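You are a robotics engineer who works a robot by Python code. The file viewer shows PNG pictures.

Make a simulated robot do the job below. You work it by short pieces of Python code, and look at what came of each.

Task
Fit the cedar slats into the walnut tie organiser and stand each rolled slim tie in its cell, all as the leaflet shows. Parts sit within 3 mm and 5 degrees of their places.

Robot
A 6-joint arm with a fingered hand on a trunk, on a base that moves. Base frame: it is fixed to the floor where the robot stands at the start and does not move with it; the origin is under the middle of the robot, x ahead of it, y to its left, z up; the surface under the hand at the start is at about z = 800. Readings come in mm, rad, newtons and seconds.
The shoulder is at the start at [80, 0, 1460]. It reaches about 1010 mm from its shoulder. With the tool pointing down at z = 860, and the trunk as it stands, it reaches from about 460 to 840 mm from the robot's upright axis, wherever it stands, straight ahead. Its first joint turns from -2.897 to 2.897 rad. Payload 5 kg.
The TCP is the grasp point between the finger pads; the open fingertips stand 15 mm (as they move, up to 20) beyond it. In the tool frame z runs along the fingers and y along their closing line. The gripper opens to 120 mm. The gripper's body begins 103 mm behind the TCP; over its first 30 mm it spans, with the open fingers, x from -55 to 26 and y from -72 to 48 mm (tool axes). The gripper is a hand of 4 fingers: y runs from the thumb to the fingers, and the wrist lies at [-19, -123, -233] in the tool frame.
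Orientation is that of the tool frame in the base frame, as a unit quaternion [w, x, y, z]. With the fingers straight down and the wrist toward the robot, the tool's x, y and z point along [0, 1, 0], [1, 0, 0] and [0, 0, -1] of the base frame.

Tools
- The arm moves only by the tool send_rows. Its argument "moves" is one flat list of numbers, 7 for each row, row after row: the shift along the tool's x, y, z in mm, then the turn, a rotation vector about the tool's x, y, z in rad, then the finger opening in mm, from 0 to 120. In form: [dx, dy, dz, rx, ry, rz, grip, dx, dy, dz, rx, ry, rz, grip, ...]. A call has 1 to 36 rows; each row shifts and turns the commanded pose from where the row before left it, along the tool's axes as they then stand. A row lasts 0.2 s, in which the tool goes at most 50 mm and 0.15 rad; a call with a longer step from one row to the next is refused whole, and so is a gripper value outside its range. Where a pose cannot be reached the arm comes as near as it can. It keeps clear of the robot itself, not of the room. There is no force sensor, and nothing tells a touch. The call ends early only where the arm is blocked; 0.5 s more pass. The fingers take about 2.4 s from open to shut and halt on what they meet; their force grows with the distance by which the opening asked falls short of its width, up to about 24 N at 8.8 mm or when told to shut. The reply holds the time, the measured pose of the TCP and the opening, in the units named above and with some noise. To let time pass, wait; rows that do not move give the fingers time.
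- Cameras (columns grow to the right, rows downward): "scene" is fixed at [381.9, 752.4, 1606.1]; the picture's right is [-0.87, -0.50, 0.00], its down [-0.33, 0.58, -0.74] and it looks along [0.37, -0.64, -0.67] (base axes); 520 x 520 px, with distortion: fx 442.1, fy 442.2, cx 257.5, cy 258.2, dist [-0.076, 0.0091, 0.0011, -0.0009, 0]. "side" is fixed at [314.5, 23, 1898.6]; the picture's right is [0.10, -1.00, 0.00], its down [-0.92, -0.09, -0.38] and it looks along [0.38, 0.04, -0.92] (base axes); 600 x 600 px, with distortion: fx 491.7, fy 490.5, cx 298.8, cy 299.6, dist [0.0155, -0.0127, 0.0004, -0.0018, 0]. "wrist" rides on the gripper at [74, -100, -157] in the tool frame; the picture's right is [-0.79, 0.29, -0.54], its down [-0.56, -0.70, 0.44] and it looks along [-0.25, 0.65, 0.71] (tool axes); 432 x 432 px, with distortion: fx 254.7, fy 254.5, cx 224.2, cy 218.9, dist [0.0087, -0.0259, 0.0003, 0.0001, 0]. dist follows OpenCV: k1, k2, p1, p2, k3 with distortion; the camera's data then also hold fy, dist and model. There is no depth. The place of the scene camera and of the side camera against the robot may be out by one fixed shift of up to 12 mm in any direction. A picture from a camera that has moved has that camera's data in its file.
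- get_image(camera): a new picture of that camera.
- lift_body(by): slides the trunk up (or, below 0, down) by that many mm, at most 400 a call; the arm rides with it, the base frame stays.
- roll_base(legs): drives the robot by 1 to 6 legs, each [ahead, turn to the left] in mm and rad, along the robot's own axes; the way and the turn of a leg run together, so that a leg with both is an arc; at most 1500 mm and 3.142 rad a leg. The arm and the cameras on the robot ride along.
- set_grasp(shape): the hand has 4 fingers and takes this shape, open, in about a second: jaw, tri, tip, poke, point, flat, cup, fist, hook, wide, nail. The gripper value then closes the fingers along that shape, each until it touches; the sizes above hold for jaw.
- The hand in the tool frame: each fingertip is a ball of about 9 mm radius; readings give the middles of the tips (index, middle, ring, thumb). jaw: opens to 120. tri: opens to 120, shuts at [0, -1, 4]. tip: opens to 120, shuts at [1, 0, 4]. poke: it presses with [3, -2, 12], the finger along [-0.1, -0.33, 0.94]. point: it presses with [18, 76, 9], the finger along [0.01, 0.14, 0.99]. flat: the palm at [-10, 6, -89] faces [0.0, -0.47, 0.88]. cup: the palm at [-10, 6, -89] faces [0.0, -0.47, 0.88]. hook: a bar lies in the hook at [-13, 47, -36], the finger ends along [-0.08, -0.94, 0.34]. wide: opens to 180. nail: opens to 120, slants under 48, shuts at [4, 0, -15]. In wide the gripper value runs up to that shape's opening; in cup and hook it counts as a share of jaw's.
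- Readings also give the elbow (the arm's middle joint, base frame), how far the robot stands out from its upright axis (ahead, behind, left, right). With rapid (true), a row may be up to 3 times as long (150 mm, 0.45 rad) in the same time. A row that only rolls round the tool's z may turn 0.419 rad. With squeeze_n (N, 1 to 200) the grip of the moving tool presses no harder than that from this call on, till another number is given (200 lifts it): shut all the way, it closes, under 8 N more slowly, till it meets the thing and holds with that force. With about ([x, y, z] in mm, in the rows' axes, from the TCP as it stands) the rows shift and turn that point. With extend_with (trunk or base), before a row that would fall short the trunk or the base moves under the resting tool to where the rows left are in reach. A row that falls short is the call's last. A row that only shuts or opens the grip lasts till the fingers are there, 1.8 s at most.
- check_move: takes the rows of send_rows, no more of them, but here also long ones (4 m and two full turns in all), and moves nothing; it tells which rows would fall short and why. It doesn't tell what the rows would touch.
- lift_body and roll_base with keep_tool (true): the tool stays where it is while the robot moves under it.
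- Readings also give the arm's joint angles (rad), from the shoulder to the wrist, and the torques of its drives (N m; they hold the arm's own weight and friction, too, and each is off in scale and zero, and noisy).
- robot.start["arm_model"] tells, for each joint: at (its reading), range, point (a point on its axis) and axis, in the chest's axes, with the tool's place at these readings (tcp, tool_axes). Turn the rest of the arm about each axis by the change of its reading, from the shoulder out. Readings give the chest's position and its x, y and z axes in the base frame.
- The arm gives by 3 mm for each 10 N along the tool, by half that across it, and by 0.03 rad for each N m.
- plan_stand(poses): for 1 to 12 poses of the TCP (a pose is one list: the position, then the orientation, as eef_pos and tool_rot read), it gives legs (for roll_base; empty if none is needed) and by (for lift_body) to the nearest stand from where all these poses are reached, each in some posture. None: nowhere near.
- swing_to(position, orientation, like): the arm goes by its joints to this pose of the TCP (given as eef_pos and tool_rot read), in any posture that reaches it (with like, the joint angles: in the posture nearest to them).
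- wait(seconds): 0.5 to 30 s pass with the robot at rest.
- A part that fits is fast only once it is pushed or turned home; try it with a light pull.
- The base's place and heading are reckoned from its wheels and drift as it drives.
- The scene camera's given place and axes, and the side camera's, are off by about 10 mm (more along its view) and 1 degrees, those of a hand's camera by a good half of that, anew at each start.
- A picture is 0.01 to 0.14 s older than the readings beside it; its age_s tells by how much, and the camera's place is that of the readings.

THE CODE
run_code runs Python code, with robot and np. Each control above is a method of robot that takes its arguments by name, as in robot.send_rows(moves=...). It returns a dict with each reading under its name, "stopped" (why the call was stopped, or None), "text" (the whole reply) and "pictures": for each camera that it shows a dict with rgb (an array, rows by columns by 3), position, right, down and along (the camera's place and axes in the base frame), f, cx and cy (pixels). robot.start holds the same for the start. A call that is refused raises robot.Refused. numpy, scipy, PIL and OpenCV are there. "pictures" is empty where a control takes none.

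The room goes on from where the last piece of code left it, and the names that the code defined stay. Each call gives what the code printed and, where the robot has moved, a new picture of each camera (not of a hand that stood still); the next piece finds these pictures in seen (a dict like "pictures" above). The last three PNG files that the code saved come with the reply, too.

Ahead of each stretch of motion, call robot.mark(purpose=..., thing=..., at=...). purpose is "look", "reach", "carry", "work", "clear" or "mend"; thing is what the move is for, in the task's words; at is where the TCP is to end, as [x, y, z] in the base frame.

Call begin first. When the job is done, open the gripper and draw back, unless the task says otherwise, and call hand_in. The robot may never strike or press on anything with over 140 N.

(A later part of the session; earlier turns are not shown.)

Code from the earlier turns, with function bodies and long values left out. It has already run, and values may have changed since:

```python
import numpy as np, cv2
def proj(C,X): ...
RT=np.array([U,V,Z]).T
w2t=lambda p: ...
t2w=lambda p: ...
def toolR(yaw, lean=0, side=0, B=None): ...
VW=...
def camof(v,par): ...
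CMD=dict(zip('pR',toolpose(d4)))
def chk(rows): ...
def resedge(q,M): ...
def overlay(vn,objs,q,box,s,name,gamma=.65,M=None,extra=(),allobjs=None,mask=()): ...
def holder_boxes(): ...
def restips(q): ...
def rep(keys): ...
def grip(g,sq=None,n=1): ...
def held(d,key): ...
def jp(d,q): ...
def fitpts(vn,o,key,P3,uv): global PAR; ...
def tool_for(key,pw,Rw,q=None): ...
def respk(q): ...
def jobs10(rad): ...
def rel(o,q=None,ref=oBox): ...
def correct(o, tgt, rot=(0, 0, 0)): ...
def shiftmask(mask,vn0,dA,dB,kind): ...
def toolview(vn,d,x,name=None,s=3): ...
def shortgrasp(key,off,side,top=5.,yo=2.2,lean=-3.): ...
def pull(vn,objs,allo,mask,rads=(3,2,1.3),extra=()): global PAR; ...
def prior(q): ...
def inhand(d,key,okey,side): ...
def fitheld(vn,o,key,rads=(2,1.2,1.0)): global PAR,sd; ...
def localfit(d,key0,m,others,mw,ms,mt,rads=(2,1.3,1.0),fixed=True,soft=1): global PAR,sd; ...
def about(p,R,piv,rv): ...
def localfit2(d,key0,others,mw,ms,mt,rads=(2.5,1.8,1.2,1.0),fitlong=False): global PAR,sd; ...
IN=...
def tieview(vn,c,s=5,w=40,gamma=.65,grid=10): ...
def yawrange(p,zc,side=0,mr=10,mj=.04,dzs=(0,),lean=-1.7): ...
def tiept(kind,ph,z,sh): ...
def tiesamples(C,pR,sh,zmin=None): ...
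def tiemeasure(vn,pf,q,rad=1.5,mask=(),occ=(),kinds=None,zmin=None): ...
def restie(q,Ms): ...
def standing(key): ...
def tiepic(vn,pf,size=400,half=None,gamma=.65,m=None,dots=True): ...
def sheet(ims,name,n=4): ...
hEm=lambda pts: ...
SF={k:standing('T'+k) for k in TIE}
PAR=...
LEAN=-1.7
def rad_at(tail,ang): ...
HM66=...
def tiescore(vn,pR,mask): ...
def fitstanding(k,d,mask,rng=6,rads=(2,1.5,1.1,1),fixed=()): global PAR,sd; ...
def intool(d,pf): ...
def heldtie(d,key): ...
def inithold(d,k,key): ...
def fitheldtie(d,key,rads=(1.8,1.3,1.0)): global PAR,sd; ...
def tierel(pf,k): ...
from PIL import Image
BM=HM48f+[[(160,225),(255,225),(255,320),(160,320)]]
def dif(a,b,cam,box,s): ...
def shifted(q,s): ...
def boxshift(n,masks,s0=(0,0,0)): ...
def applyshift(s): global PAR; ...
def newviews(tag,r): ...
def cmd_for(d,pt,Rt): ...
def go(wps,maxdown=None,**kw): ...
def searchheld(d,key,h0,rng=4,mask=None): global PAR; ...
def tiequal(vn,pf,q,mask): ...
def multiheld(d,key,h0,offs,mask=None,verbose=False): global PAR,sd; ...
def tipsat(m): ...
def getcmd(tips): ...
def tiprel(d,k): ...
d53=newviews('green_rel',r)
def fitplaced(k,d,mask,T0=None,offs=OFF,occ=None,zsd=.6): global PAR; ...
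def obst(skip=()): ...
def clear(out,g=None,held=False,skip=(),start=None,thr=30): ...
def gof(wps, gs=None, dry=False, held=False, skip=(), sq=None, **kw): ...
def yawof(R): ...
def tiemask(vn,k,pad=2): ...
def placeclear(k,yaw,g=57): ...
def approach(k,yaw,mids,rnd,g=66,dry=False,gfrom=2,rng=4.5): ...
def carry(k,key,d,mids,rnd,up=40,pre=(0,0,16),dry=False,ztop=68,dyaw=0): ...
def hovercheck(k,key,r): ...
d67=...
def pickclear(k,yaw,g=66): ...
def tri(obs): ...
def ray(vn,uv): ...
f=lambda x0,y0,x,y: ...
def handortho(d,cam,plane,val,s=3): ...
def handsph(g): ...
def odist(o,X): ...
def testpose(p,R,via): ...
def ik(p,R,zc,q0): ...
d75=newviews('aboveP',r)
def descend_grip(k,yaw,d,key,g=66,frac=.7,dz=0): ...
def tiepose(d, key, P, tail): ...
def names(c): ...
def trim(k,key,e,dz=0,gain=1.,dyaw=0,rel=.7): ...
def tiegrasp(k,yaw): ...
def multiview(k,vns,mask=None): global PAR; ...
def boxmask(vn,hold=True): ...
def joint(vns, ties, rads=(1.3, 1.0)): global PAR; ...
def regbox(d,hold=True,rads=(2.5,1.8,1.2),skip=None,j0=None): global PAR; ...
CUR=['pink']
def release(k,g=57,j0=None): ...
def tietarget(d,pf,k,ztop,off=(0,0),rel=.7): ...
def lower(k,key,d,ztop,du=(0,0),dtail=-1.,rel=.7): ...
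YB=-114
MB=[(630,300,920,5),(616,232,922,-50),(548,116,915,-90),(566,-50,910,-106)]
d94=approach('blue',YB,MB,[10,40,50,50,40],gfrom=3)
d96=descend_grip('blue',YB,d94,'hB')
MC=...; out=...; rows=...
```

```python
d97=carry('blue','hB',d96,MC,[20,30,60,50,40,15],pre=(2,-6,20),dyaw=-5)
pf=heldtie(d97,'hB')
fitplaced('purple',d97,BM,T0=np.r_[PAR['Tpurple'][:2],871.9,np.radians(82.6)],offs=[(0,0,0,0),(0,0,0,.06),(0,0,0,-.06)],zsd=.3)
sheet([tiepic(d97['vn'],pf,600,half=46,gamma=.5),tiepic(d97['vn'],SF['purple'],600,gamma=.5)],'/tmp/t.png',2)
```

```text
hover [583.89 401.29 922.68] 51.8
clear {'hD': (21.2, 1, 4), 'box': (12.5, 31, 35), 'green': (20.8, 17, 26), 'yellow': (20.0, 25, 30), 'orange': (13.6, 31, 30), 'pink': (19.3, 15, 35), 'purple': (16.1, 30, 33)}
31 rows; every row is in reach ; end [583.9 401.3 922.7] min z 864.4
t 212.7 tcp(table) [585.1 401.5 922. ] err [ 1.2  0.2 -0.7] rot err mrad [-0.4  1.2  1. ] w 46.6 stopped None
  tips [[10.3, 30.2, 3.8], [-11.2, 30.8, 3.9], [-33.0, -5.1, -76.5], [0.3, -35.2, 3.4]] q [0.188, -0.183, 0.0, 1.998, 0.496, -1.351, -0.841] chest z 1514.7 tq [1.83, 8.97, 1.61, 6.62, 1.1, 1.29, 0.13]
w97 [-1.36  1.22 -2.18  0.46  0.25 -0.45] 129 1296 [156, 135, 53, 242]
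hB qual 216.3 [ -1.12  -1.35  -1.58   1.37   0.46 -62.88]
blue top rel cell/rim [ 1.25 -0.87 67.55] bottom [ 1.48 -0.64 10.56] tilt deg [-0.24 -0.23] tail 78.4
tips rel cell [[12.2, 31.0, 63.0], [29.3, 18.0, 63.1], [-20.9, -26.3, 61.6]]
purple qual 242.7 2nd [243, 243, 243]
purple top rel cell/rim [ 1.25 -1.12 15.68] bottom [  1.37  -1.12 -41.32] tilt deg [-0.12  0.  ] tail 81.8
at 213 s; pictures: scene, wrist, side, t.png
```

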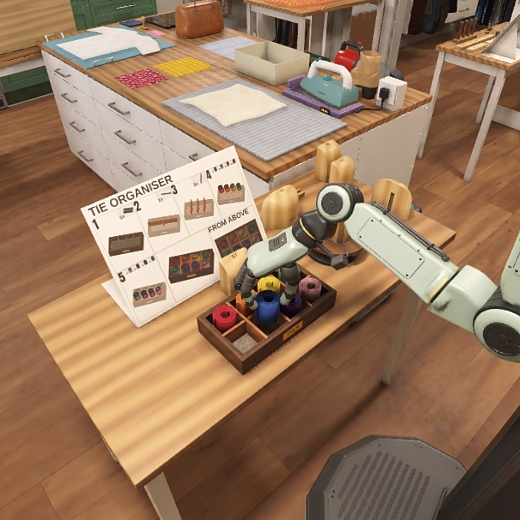

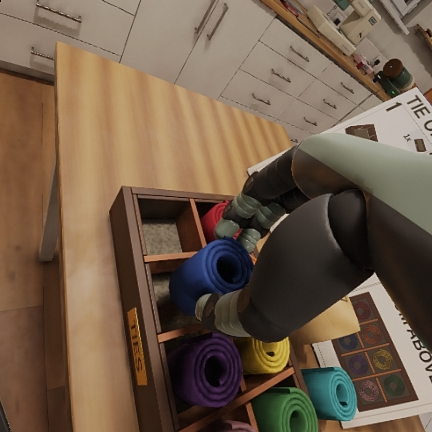

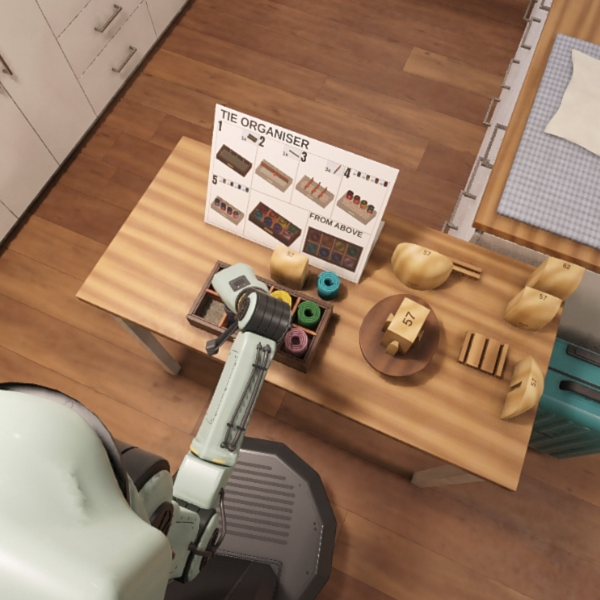

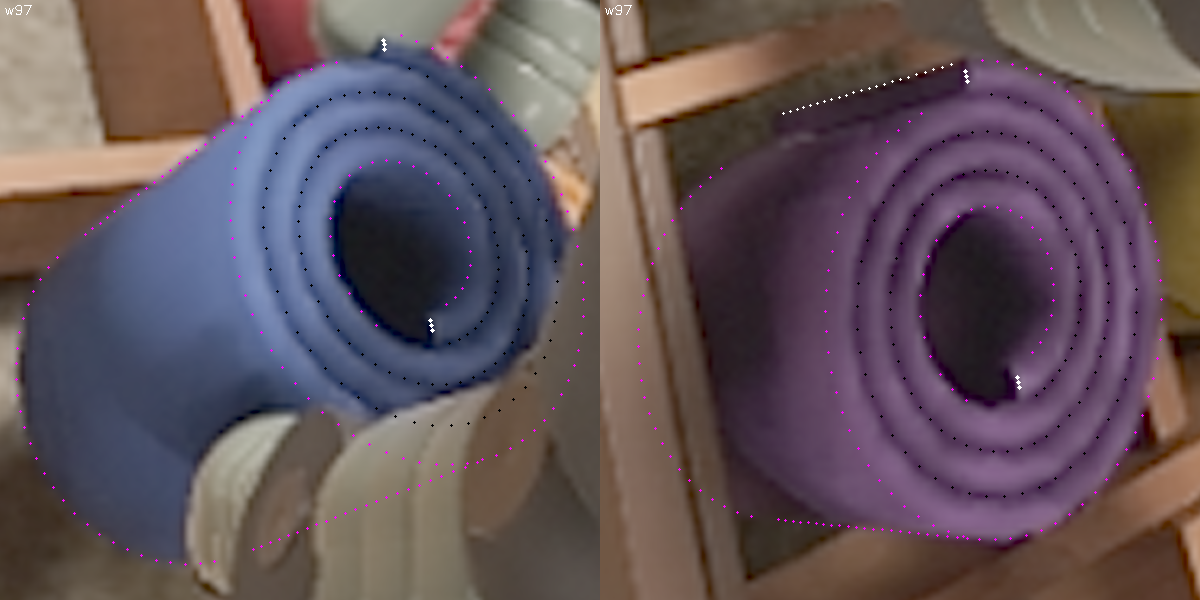

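```python
d98,e=lower('blue','hB',d97,17.8,dtail=-2,rel=1.0)
```

```text
step [ -2.07   0.07 -49.76] rot [-4.1   2.   30.79]
clear {'orange': (10.1, 5, 1), 'red': (17.3, 6, 3), 'purple': (11.3, 5, 11)}
6 rows; every row is in reach ; end [581.8 401.4 872.9] min z 872.9
t 214.2 tcp(table) [582.9 400.4 872.3] err [ 1.  -1.  -0.6] rot err mrad [-1.2 -4.3 -0.3] w 46.6 stopped None
  tips [[10.3, 30.2, 3.8], [-11.2, 30.8, 3.9], [-33.0, -5.1, -76.5], [0.3, -35.2, 3.4]] q [0.188, -0.187, 0.0, 1.861, 0.522, -1.241, -0.942] chest z 1514.7 tq [0.58, 10.66, 1.92, 6.66, 0.95, 1.13, 0.17]
w98 [-0.91  2.57 -0.58  1.08  0.81  0.57] 93 1090 [122, 176, 193]
hB qual 202.8 [ -0.95  -1.66  -1.99   1.58   0.64 -63.29]
blue top rel cell/rim [-0.91 -0.14 19.49] bottom [ -0.89  -0.32 -37.51] tilt deg [-0.02  0.19] tail 79.8
tips rel cell [[9.4, 32.2, 14.4], [26.9, 19.7, 14.6], [-21.9, -26.1, 13.2]]
expected miss [-0.28  0.5 ]
at 214 s; pictures: scene, wrist, side
```

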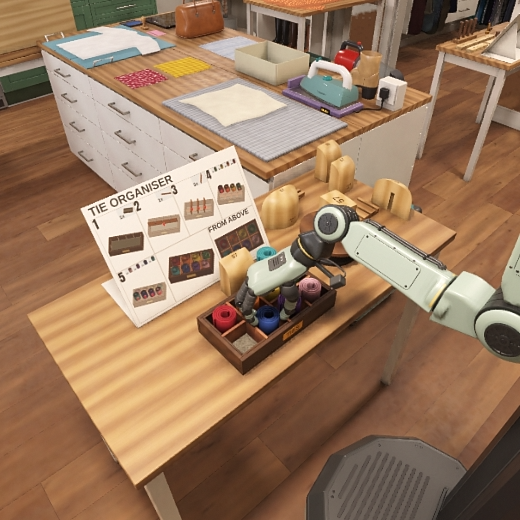

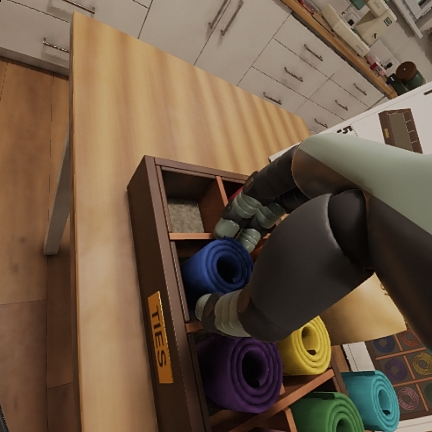

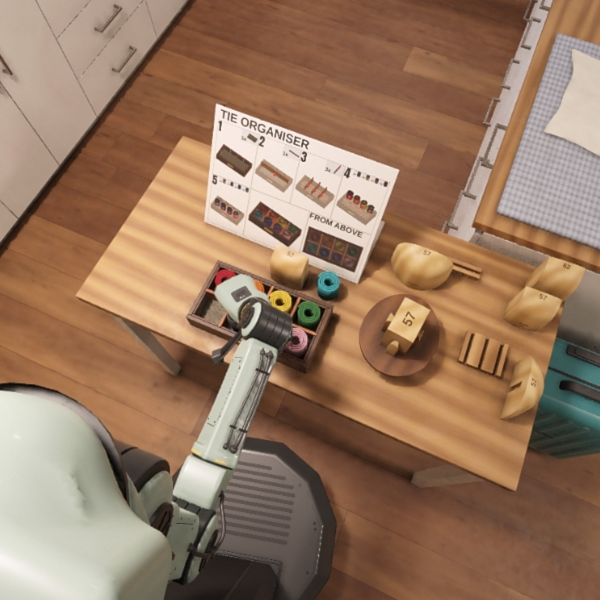

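```python
d99=release('blue',55)
def zoom(vn,P,half,size=600,gamma=.6,pts=()):
    C=camof(VW[vn],PAR); c=proj(C,t2w(P)[None])[0]; s=size/2/half; g=(np.arange(size)+.5)/s-half; mx,my=np.meshgrid(c[0]+g,c[1]+g)
    im=np.ascontiguousarray((255*(np.clip(cv2.remap(VW[vn]['c']['f32'],mx.astype(np.float32),my.astype(np.float32),cv2.INTER_CUBIC),0,255)/255)**gamma).astype(np.uint8))
    for L,col in pts:
        uv=(proj(C,np.array(L,float)@RT.T)-c+half)*s
        for q_ in uv: cv2.circle(im,(int(q_[0]),int(q_[1])),1,col,-1)
    cv2.putText(im,vn,(4,14),0,.45,(255,255,255),1); ZM[vn]=(c,half,s); return im
ZM={}
def zp(vn,x,y): c,h,s=ZM[vn]; return (vn,(c[0]-h+(x+.5)/s,c[1]-h+(y+.5)/s))
sheet([zoom('side94',[750,330,850],35),zoom('scene94',[750,330,850],35)],'/tmp/a.png',2)
sheet([zoom('w53',[750,350,860],75),zoom('w72',[750,350,860],75)],'/tmp/b.png',2)
sheet([zoom('w79',[750,290,850],90),zoom('w98',[750,310,850],75)],'/tmp/c.png',2)
```

```text
t 215.7 tcp(table) [583.1 400.4 872.3] err [ 1.2 -0.9 -0.6] rot err mrad [-1.5 -6.3 -0.3] w 54.7 stopped None
  tips [[11.2, 35.9, 4.9], [-10.4, 36.2, 4.8], [-33.0, -7.2, -68.6], [-0.2, -38.5, 4.2]] q [0.188, -0.187, 0.0, 1.861, 0.522, -1.239, -0.942] chest z 1514.7 tq [0.44, 9.18, 0.81, 6.12, 0.94, 0.93, 0.13]
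w99 [-1.45  3.71 -1.23  1.17  1.11  0.76] 95 1091 [124, 177, 201]
tips rel cell [[12.3, 37.4, 13.5], [29.7, 24.6, 13.9], [-23.3, -28.9, 12.5]]
blue qual 174.7 2nd [175, 175, 175, 175, 92, 81, 76, 68, 62]
blue top rel cell/rim [ 1.27 -1.03 15.46] bottom [  1.38  -1.03 -41.54] tilt deg [-0.12  0.  ] tail 82.8
at 216 s; pictures: scene, wrist, side, a.png, b.png, c.png
```

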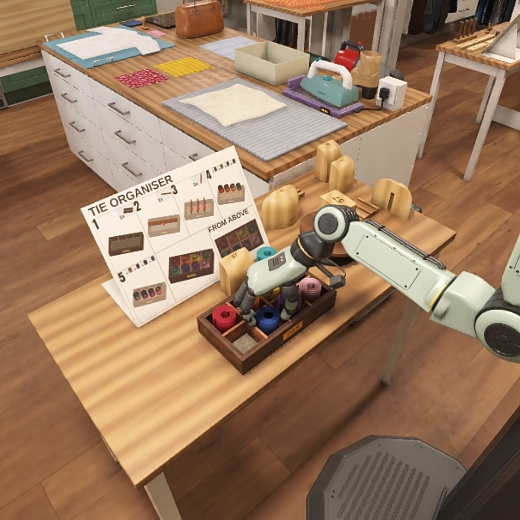

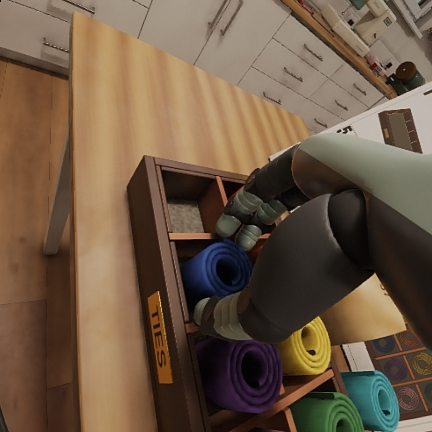

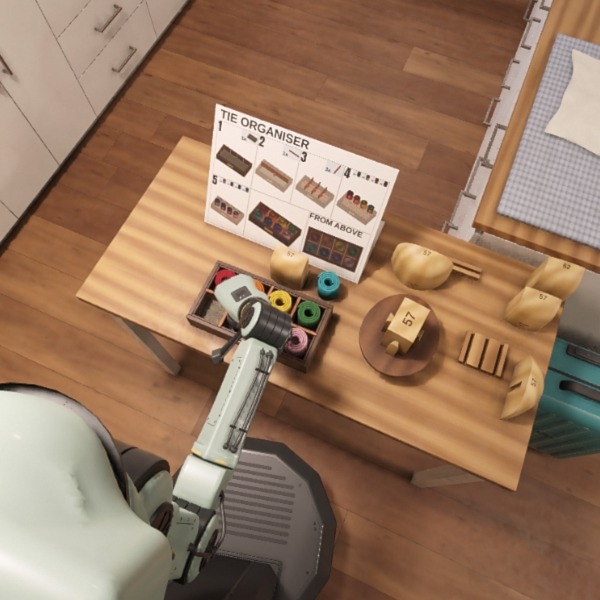

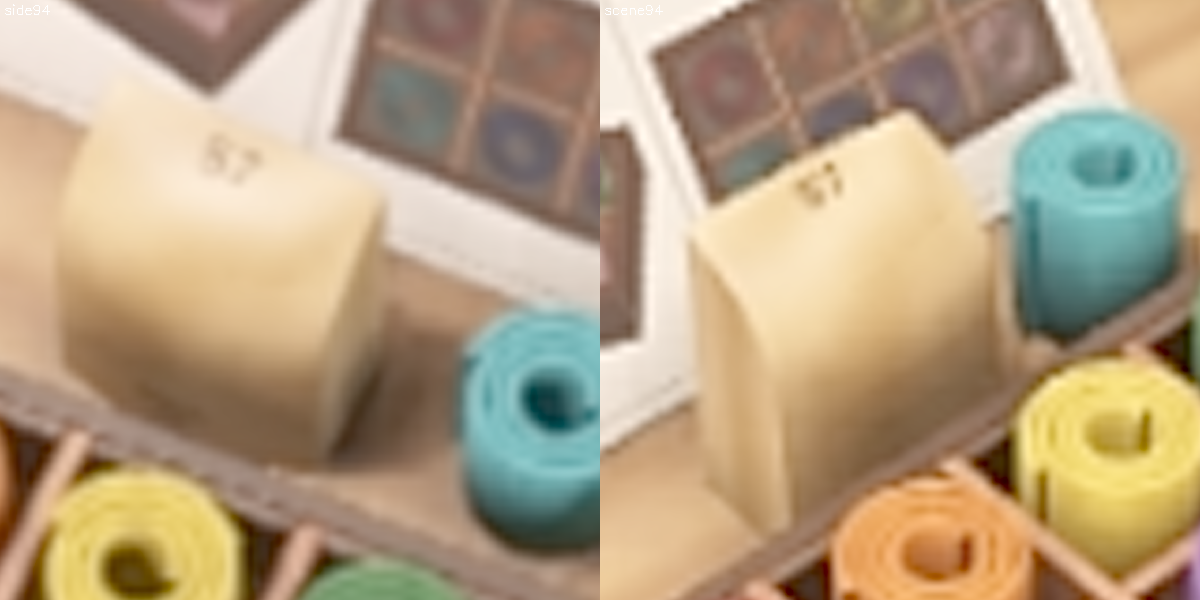

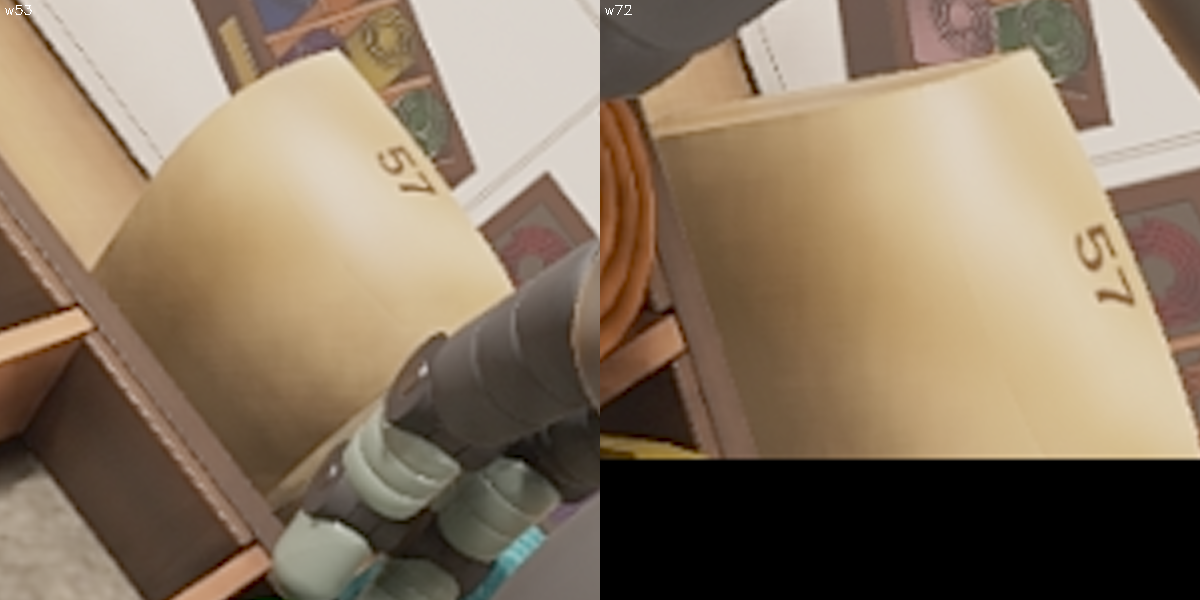

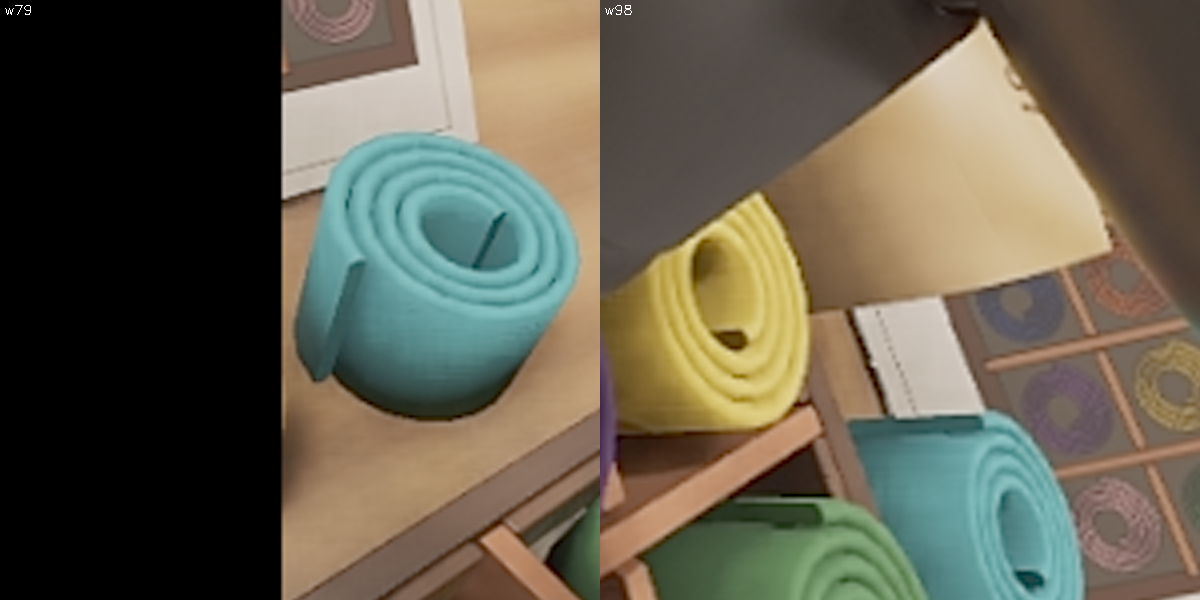

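```python
print('top right',tri([zp('side94',385,197),zp('scene94',305,110),zp('w98',511,249)]))
print('top left',tri([zp('side94',118,77),zp('scene94',91,226),zp('w53',338,52),zp('w72',432,52)]))
def onz(o,z):
    p,d=ray(*o); return w2t(p+d*(z-p[2])/d[2]).round(1)
print('front right foot',onz(zp('side94',322,464),803.5),'back right foot',onz(zp('side94',380,372),803.5))
def onv(o,v):
    p,d=ray(*o); p=w2t(p);d=w2t(d); return (p+d*(v-p[1])/d[1]).round(1)
print([onv(zp('scene94',x,y),312).tolist() for x,y in((305,110),(345,150),(375,215),(392,290),(402,370))])
print(PAR['Tteal']*[1,1,1,57.3])
# finger outline from the scene camera, hand at yaw ~25 (opening 58), in the tool plane x=+11
def ontool(d,vn,uv,x):
    p,dd=ray(vn,uv); P,R=jp(d,PAR); p=R.T@(p-P); dd=R.T@dd; return (p+dd*(x-p[0])/dd[0]).round(1)
def toolortho(d,vn,x,y0=-80,y1=90,z0=-130,z1=25,s=5):
    P,R=jp(d,PAR); Y,Z=np.meshgrid(np.arange(y0,y1,1/s),np.arange(z0,z1,1/s)); X=np.c_[np.full(Y.size,x),Y.ravel(),Z.ravel()]@R.T+P
    uv=proj(camof(VW[vn],PAR),X).reshape(*Y.shape,2).astype(np.float32); im=np.ascontiguousarray((255*(np.clip(cv2.remap(VW[vn]['c']['f32'],uv[...,0],uv[...,1],cv2.INTER_CUBIC),0,255)/255)**.6).astype(np.uint8))
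    for (a,b,c_,rr) in handsph(d['r']['gripper_width']):
        if abs(a-x)<2: cv2.circle(im,(int((b-y0)*s),int((c_-z0)*s)),int(rr*s),(255,0,0),1)
    for y in range(y0,y1,10): cv2.putText(im,str(y),(int((y-y0)*s),12),0,.35,(0,0,255),1); cv2.line(im,(int((y-y0)*s),0),(int((y-y0)*s),im.shape[0]),(0,200,255),1) if y%20==0 else None
    for z in range(z0,z1,10): cv2.putText(im,str(z),(0,int((z-z0)*s)),0,.35,(0,0,255),1)
    return im
Image.fromarray(np.hstack([toolortho(d53,'scene53',11,y0=0),toolortho(d67,'scene67',11,y0=0),toolortho(d75,'scene75',11,y0=0)])).save('/tmp/a.png')
```

```text
top right (array([765. , 312.1, 901.9]), [1.4, 1.4, 0.1])
top left (array([766.7, 390.2, 903.7]), [0.1, 0.6, 0.2, 0.8])
front right foot [726.1 312.4 803.5] back right foot [758.9 308.9 803.5]
[[766.9, 312.0, 901.7], [749.3, 312.0, 897.9], [736.6, 312.0, 881.5], [729.5, 312.0, 857.0], [725.4, 312.0, 827.4]]
[747.27 253.59 859.81  85.87]
at 216 s; pictures: a.png
```

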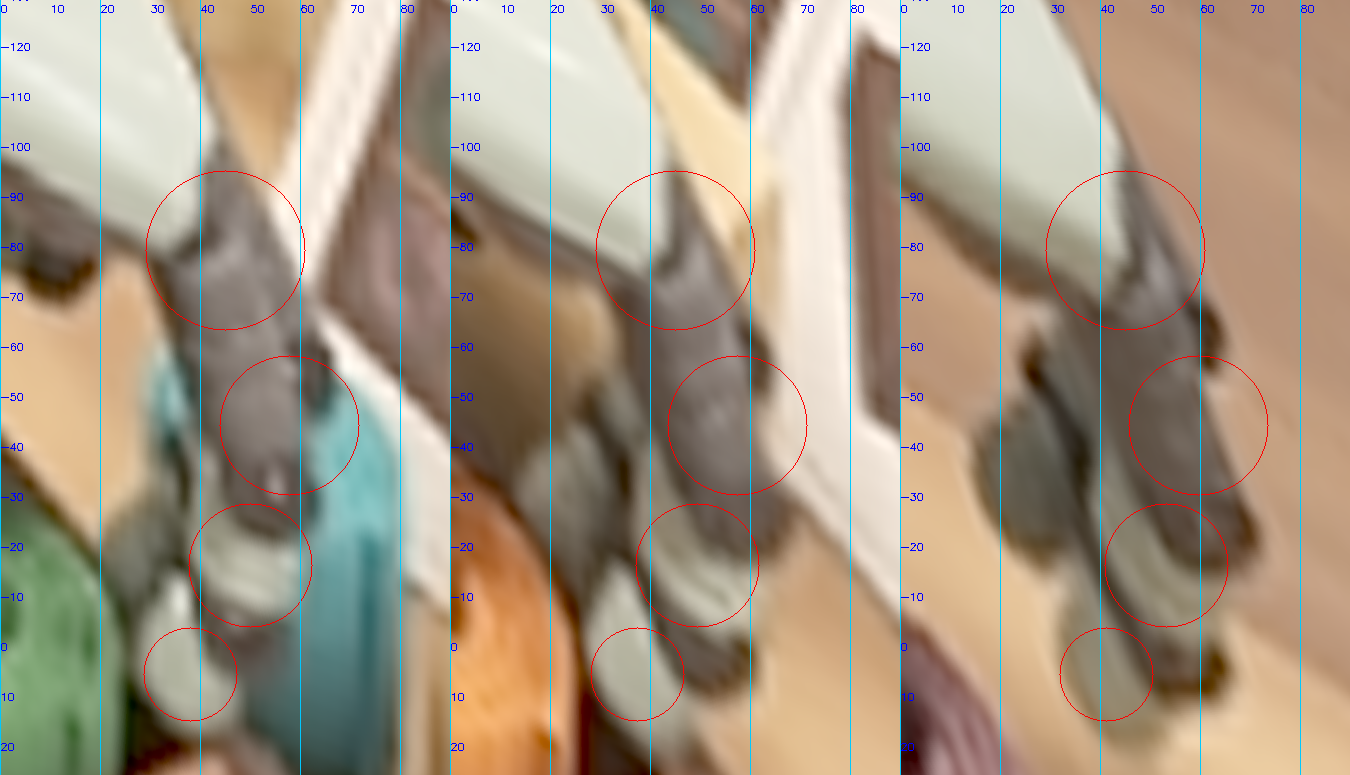

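```python
CUR[0]='teal'; YT=44
gp,Rg=tiegrasp('teal',YT); gp=gp-1.0*Rg[:,1]*[1,1,0]
W=[(CMD['p']+[0,0,32],CMD['R'],55,25),(t2w([660,300,928]),toolR(48,LEAN),58),(gp+t2w([-6,-6,62]),Rg,58),(gp+[0,0,27],Rg,58,15)]
rows,out=gof(W,gs=[(0,55),(3,59)],dry=True,rnd=[10,50,22],ease=(1.5,2.5))
print([tuple(w2t(o[0]).round().astype(int).tolist())+(round(yawof(o[1])),) for o in out]); assert 'every' in chk(rows)
robot.mark(purpose='reach',thing='teal tie',at=[float(x) for x in gp])
r=gof(W,gs=[(0,55),(3,59)],rnd=[10,50,22],ease=(1.5,2.5))
d100=newviews('aboveteal',r); fitstanding('teal',d100,HM66,rng=3); print(intool(d100,SF['teal']))
E=[([(766,311.5,z) for z in np.arange(805,903,3)],(255,0,0))]
sheet([tiepic(d100['vn'],SF['teal'],600,half=60),zoom(d100['vn'],[765,295,885],70,pts=E)],'/tmp/t.png',2)
```

```text
clear {'hE': (4.3, 11, 2), 'box': (4.1, 1, 11), 'orange': (9.8, 1, 1), 'red': (16.4, 1, 3), 'purple': (9.8, 1, 11), 'blue': (-0.8, 1, 11), 'teal': (13.0, 11, 11)}
11 rows; every row is in reach ; end [747.1 253.4 885. ] min z 881.0
[(582, 401, 881, 54), (584, 399, 903, 54), (606, 370, 912, 52), (632, 336, 920, 50), (662, 304, 925, 48), (695, 278, 925, 46), (727, 256, 921, 44), (741, 250, 911, 44), (745, 251, 896, 44), (747, 253, 888, 44), (747, 253, 885, 44)]
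clear {'hE': (4.3, 11, 2), 'box': (4.1, 1, 11), 'orange': (9.8, 1, 1), 'red': (16.4, 1, 3), 'purple': (9.8, 1, 11), 'blue': (-0.8, 1, 11), 'teal': (13.0, 11, 11)}
11 rows; every row is in reach ; end [747.1 253.4 885. ] min z 881.0
t 218.2 tcp(table) [746.5 253.  886.7] err [-0.6 -0.4  1.7] rot err mrad [-5.   1.   0.6] w 57.9 stopped None
  tips [[10.8, 37.6, 5.1], [-11.4, 37.8, 4.5], [-33.7, -7.8, -64.5], [-0.6, -40.6, 3.9]] q [0.508, 0.22, 0.0, 1.438, 0.583, -1.316, -1.082] chest z 1514.7 tq [0.28, 18.53, 1.16, 6.46, 1.14, 0.86, 0.18]
teal [746.75 253.33 859.45  79.55] moved [-0.51 -0.25 -0.37 -6.32] cost 20.5 255
[ 1.05 -0.89 27.53]
at 218 s; pictures: scene, wrist, side, t.png
```

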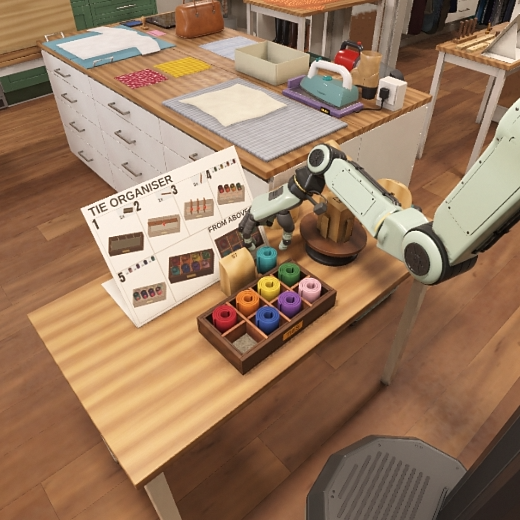

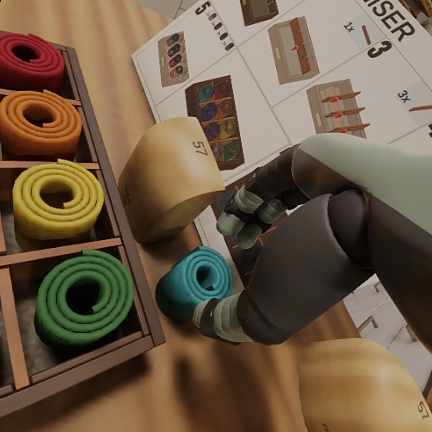

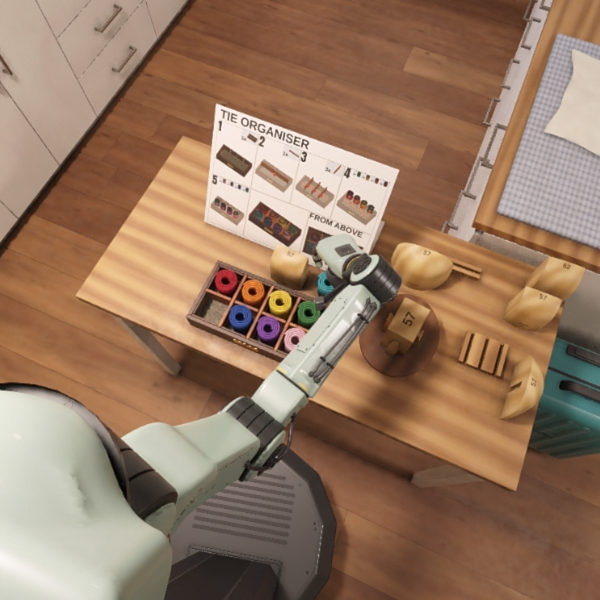

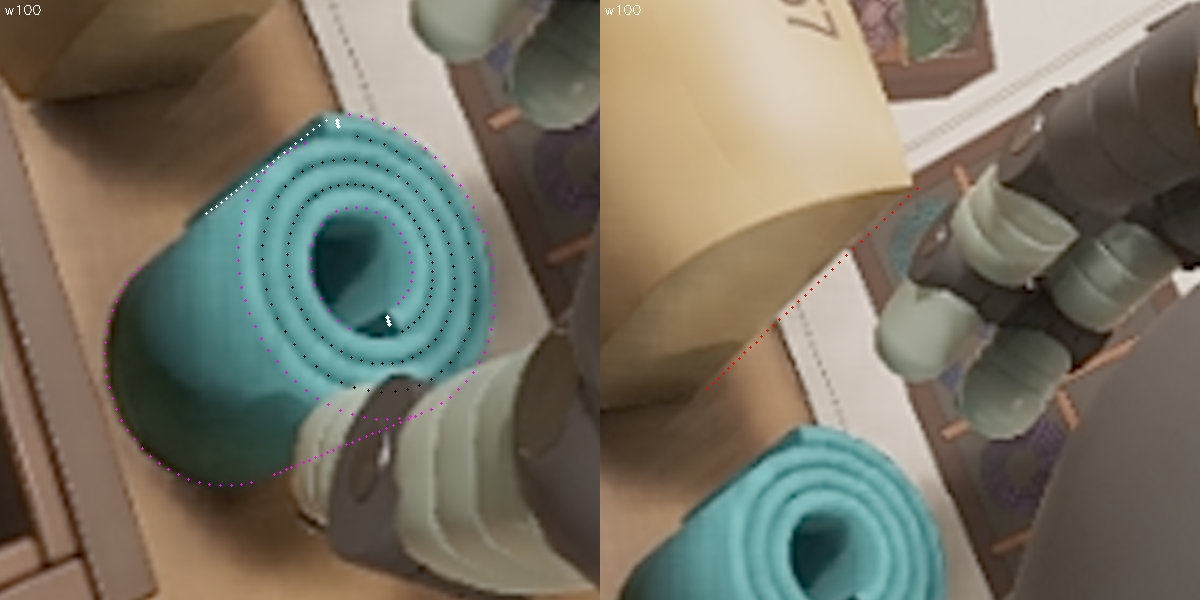

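```python
PAR['Tteal'][3]=np.radians(85.9)
regbox(d100,hold=False)
for k in ('red','orange','yellow','green'):
    fitplaced(k,d100,HM66,T0=np.r_[PAR['T'+k][:2],871.9,np.radians(83.6)],offs=[(0,0,0,0),(0,0,0,.06),(0,0,0,-.06)],zsd=.3)
sheet([tiepic('w100',SF[k],380,gamma=.6) for k in('red','orange','yellow','green')],'/tmp/a.png',4)
PAR['jw100']=np.zeros(6)
d102=descend_grip('teal',YT,d100,'hT',g=59,frac=.6)
```

```text
w100 [-3.08  3.73 -0.75  1.12  0.79  1.07] 308 1685 [287, 282, 233, 214]
red qual 248.1 2nd [248, 247, 247]
red top rel cell/rim [-1.16 -0.29 15.17] bottom [ -1.04  -0.29 -41.83] tilt deg [-0.12  0.  ] tail 80.7
orange qual 267.0 2nd [267, 262, 261]
orange top rel cell/rim [-0.59 -0.16 15.57] bottom [ -0.47  -0.16 -41.43] tilt deg [-0.12  0.  ] tail 79.7
yellow qual 306.1 2nd [306, 306, 296]
yellow top rel cell/rim [-0.12  0.8  15.98] bottom [ -0.01   0.8  -41.02] tilt deg [-0.12  0.  ] tail 83.3
green qual 305.5 2nd [305, 305, 305]
green top rel cell/rim [ 1.52 -0.55 16.44] bottom [  1.64  -0.55 -40.56] tilt deg [-0.12  0.  ] tail 84.3
step [ -0.07   0.86 -28.18]
clear {'hE': (0.8, 4, 4), 'box': (8.9, 4, 11), 'leaf': (26.7, 4, 1)}
4 rows; every row is in reach ; end [747.  254.3 856.8] min z 856.8
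t 219.4 tcp(table) [747.7 255.2 857.8] err [0.6 0.9 1. ] rot err mrad [-3.3  0.8 -2.2] w 57.9 stopped None
  tips [[10.8, 37.6, 5.1], [-11.4, 37.8, 4.5], [-33.7, -7.8, -64.5], [-0.6, -40.6, 3.9]] q [0.504, 0.222, 0.0, 1.349, 0.6, -1.237, -1.126] chest z 1514.7 tq [1.31, 18.41, 1.65, 5.85, 1.0, 0.74, 0.22]
teal [747.7  252.77 860.04  85.96] moved [ 0.95 -0.57  0.6   0.05] cost 17.4 211
in tool [-0.81 -1.81 -1.75] wanted [ 0.   -0.73 -2.  ]
t 220.7 tcp(table) [747.6 255.2 857.7] err [0.5 0.9 0.9] rot err mrad [-3.3  0.8 -2.2] w 47.1 stopped None
  tips [[11.1, 31.8, 5.8], [-11.9, 31.6, 5.6], [-32.8, -7.8, -71.0], [0.0, -35.0, 3.8]] q [0.504, 0.22, 0.0, 1.351, 0.6, -1.239, -1.126] chest z 1514.7 tq [0.59, 18.88, 1.41, 5.91, 1.05, 0.83, 0.18]
hT qual 231.3 [ -0.72   0.12  -2.44   2.1    0.45 -48.  ]
at 221 s; pictures: scene, wrist, side, a.png, t.png
```

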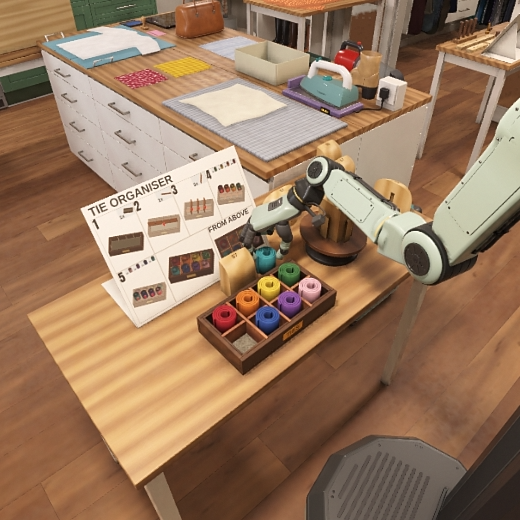

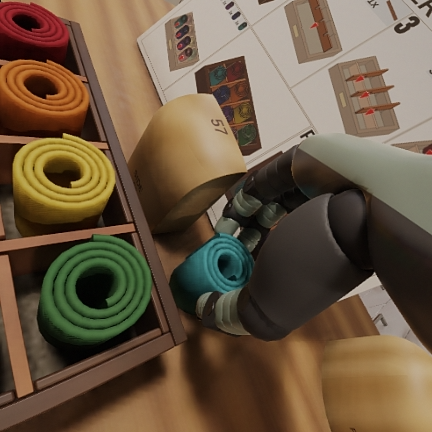

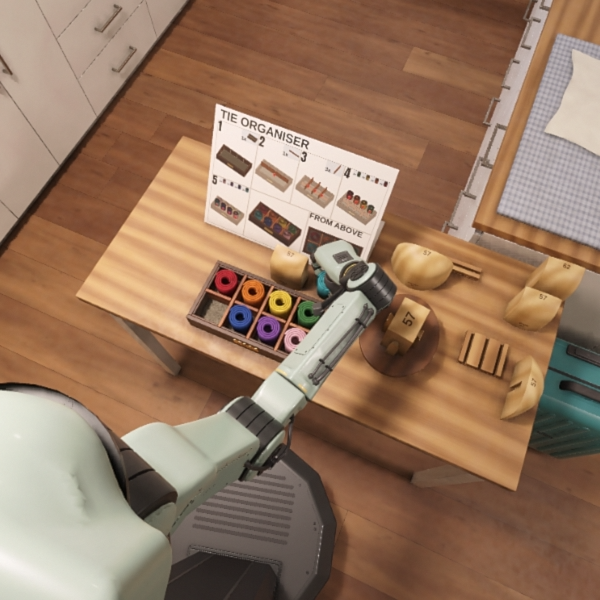

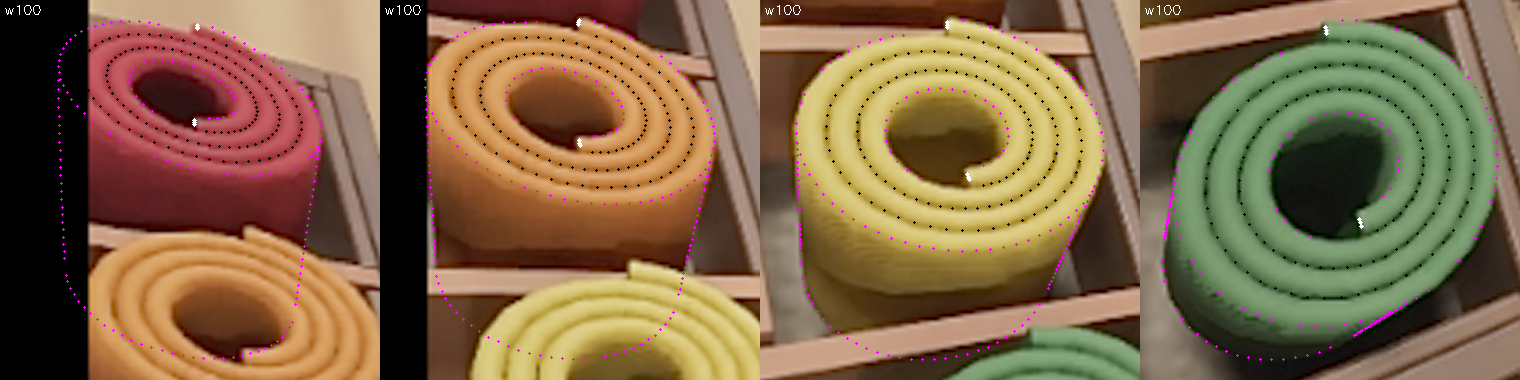

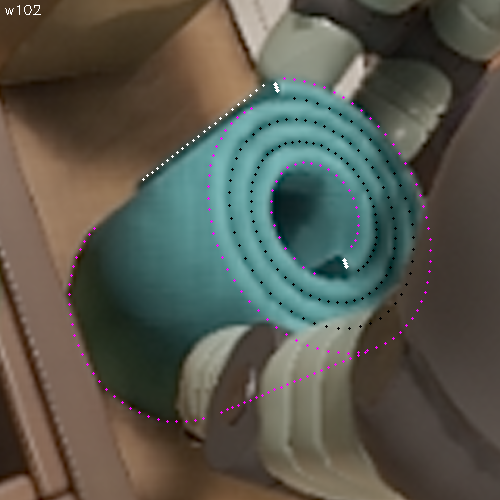

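```python
TAIL=83.
MT=[(728,254,944,44),(655,335,948,43)]
rows,out=carry('teal','hT',d102,MT,[18,30,40,15],up=66,pre=(4,-6,22),dry=True)
print([tuple(w2t(o[0]).round().astype(int).tolist())+(round(yawof(o[1])),) for o in out]); assert 'every' in chk(rows)
```

```text
hover [582.49 467.88 921.56] 41.4
clear {'hE': (1.3, 1, 4), 'box': (11.2, 14, 34), 'leaf': (23.7, 1, 30), 'green': (18.3, 6, 35), 'yellow': (20.6, 7, 36), 'orange': (20.2, 10, 31), 'red': (13.9, 14, 29), 'purple': (24.9, 9, 34), 'blue': (14.9, 13, 32)}
14 rows; every row is in reach ; end [582.5 467.9 921.6] min z 863.2
[(747, 254, 863, 44), (747, 254, 881, 44), (747, 254, 900, 44), (744, 254, 923, 44), (726, 259, 941, 44), (695, 291, 946, 44), (667, 323, 947, 43), (643, 358, 947, 43), (622, 396, 946, 42), (602, 434, 945, 42), (588, 459, 941, 41), (584, 465, 930, 41), (583, 467, 924, 41), (582, 468, 922, 41)]
at 221 s; pictures: scene, wrist, side
```

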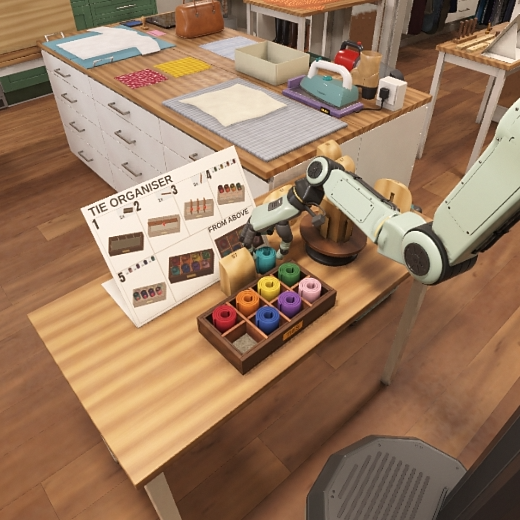

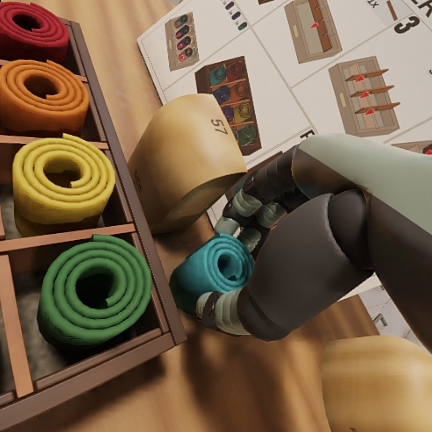

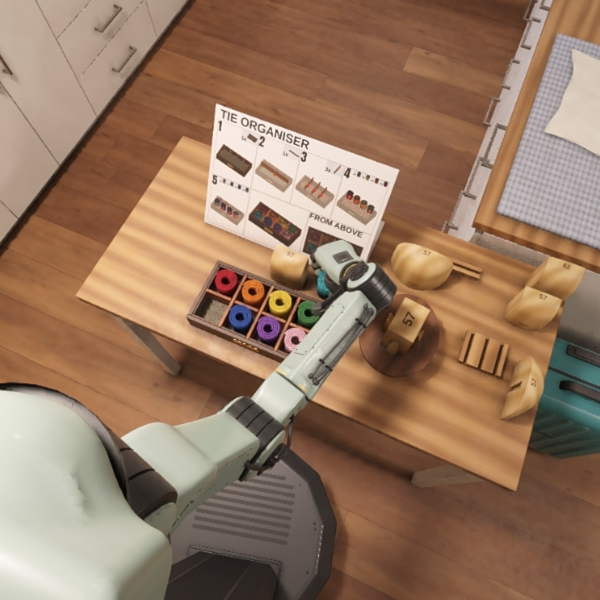

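```python
d103=carry('teal','hT',d102,MT,[18,30,40,15],up=66,pre=(4,-6,22))
pf=heldtie(d103,'hT')
fitplaced('blue',d103,BM,T0=np.r_[PAR['Tblue'][:2],871.9,np.radians(82.6)],offs=[(0,0,0,0),(0,0,0,.06),(0,0,0,-.06)],zsd=.3)
sheet([tiepic(d103['vn'],pf,600,half=46,gamma=.5),tiepic(d103['vn'],SF['blue'],600,gamma=.5)],'/tmp/t.png',2)
overlay(d103['vn'],IN,PAR,(40,180,300,432),3,'/tmp/o.png',gamma=.5)
```

```text
hover [582.49 467.88 921.56] 41.4
clear {'hE': (1.3, 1, 4), 'box': (11.2, 14, 34), 'leaf': (23.7, 1, 30), 'green': (18.3, 6, 35), 'yellow': (20.6, 7, 36), 'orange': (20.2, 10, 31), 'red': (13.9, 14, 29), 'purple': (24.9, 9, 34), 'blue': (14.9, 13, 32)}
14 rows; every row is in reach ; end [582.5 467.9 921.6] min z 863.2
t 223.8 tcp(table) [582.  466.6 922.3] err [-0.4 -1.3  0.7] rot err mrad [-4.   1.9  0.4] w 46.1 stopped None
  tips [[11.1, 31.8, 5.8], [-11.9, 31.6, 5.6], [-33.0, -5.6, -77.7], [0.6, -34.2, 3.5]] q [-0.084, -0.199, 0.0, 2.012, 0.253, -1.183, -0.414] chest z 1514.7 tq [1.33, 9.57, 1.87, 6.44, 0.5, 1.58, 0.13]
w103 [-0.97  1.47 -2.28  1.08  0.13 -0.07] 112 1093 [264, 47, 97, 209]
hT qual 225.3 [ -0.99  -0.5   -2.51   1.77   1.06 -48.48]
teal top rel cell/rim [ 0.03 -3.24 68.79] bottom [-0.17 -2.9  11.79] tilt deg [ 0.2  -0.33] tail 82.4
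tips rel cell [[16.8, 27.1, 61.4], [31.7, 9.6, 61.8], [-26.3, -24.0, 61.7]]
blue qual 206.4 2nd [206, 206, 206]
blue top rel cell/rim [ 0.9  -1.08 15.95] bottom [  1.02  -1.08 -41.05] tilt deg [-0.12  0.  ] tail 82.0
at 224 s; pictures: scene, wrist, side, t.png, o.png
```

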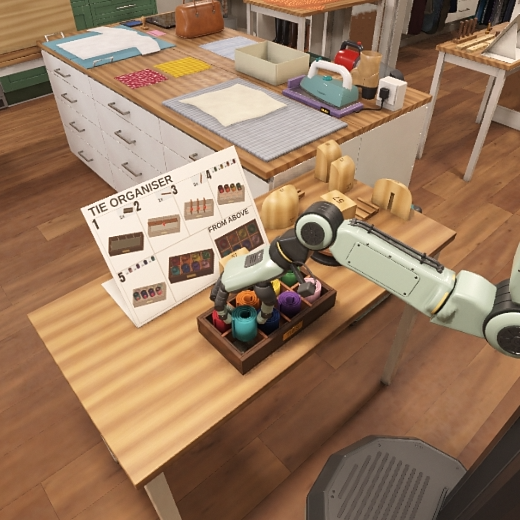

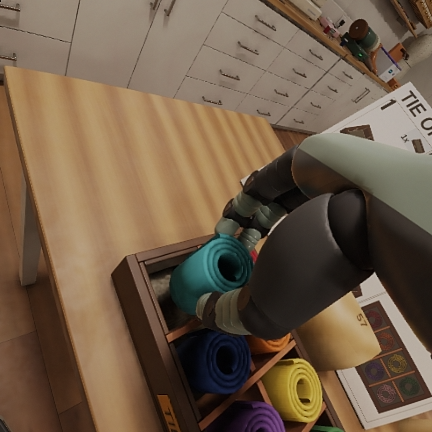

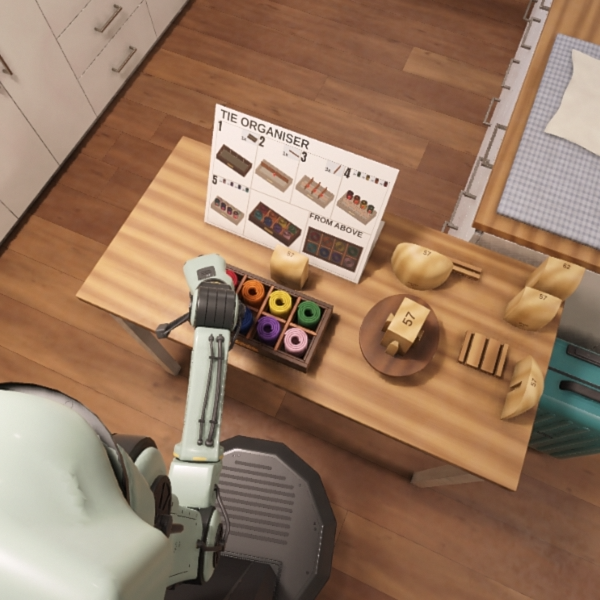

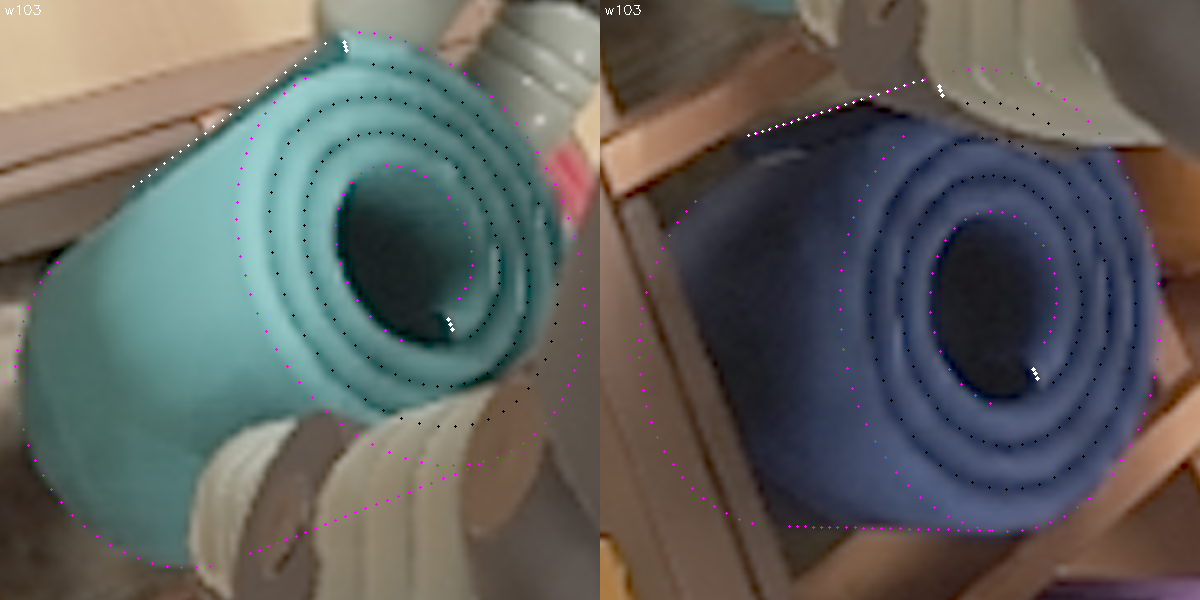

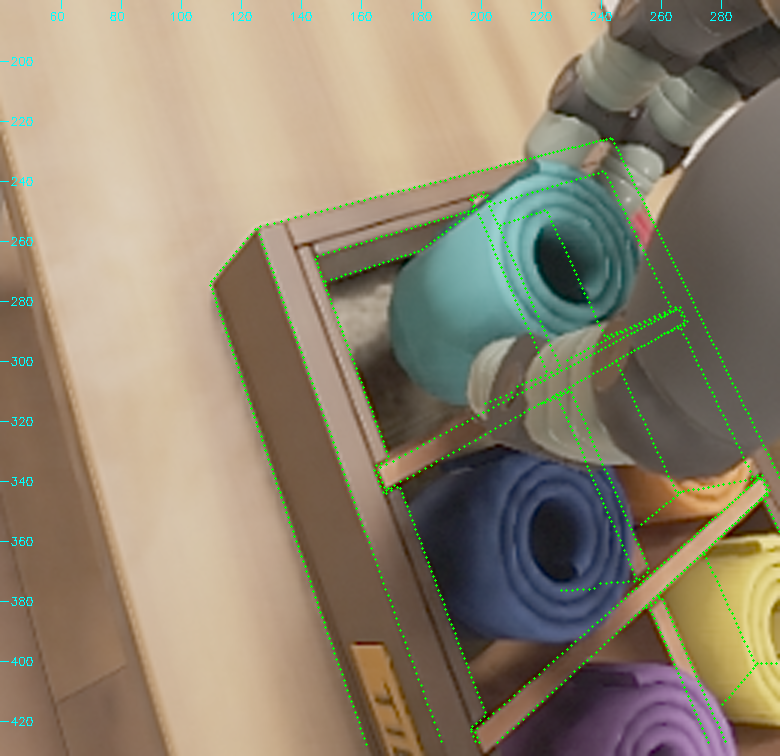

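```python
d104,e=lower('teal','hT',d103,19.0,du=(-.7,.7),dtail=.3,rel=1.0)
xv=w2t(CMD['R'][:,0])[:2]; e=e-1.0*xv; print('miss incl. sideways release shift',e)
```

```text
step [ -1.63   3.26 -49.8 ] rot [-5.8  -5.57  0.95]
clear {'red': (4.6, 5, 1), 'blue': (15.5, 1, 32)}
6 rows; every row is in reach ; end [580.9 471.1 871.8] min z 871.8
t 225.3 tcp(table) [583.8 472.  870.8] err [ 3.   0.8 -1. ] rot err mrad [-6.   1.3 -1.9] w 46.3 stopped None
  tips [[11.1, 31.8, 5.8], [-11.9, 31.6, 5.6], [-32.7, -4.8, -78.1], [0.6, -34.2, 3.5]] q [-0.106, -0.201, 0.0, 1.862, 0.253, -1.026, -0.435] chest z 1514.7 tq [1.72, 8.88, 1.11, 7.04, 0.59, 1.6, 0.15]
w104 [-0.32  4.99 -0.79  0.98  0.1   0.26] 102 897 [234, 121, 48, 178]
hT qual 199.6 [ -0.94  -0.81  -2.87   2.2    1.22 -48.59]
teal top rel cell/rim [ 0.35  2.52 17.43] bottom [ -0.16   2.35 -39.57] tilt deg [0.51 0.16] tail 82.3
tips rel cell [[17.4, 33.0, 9.5], [32.3, 15.5, 10.1], [-25.7, -18.1, 10.0]]
expected miss [0.69 3.05]
miss incl. sideways release shift [1.35 2.3 ]
at 225 s; pictures: scene, wrist, side
```

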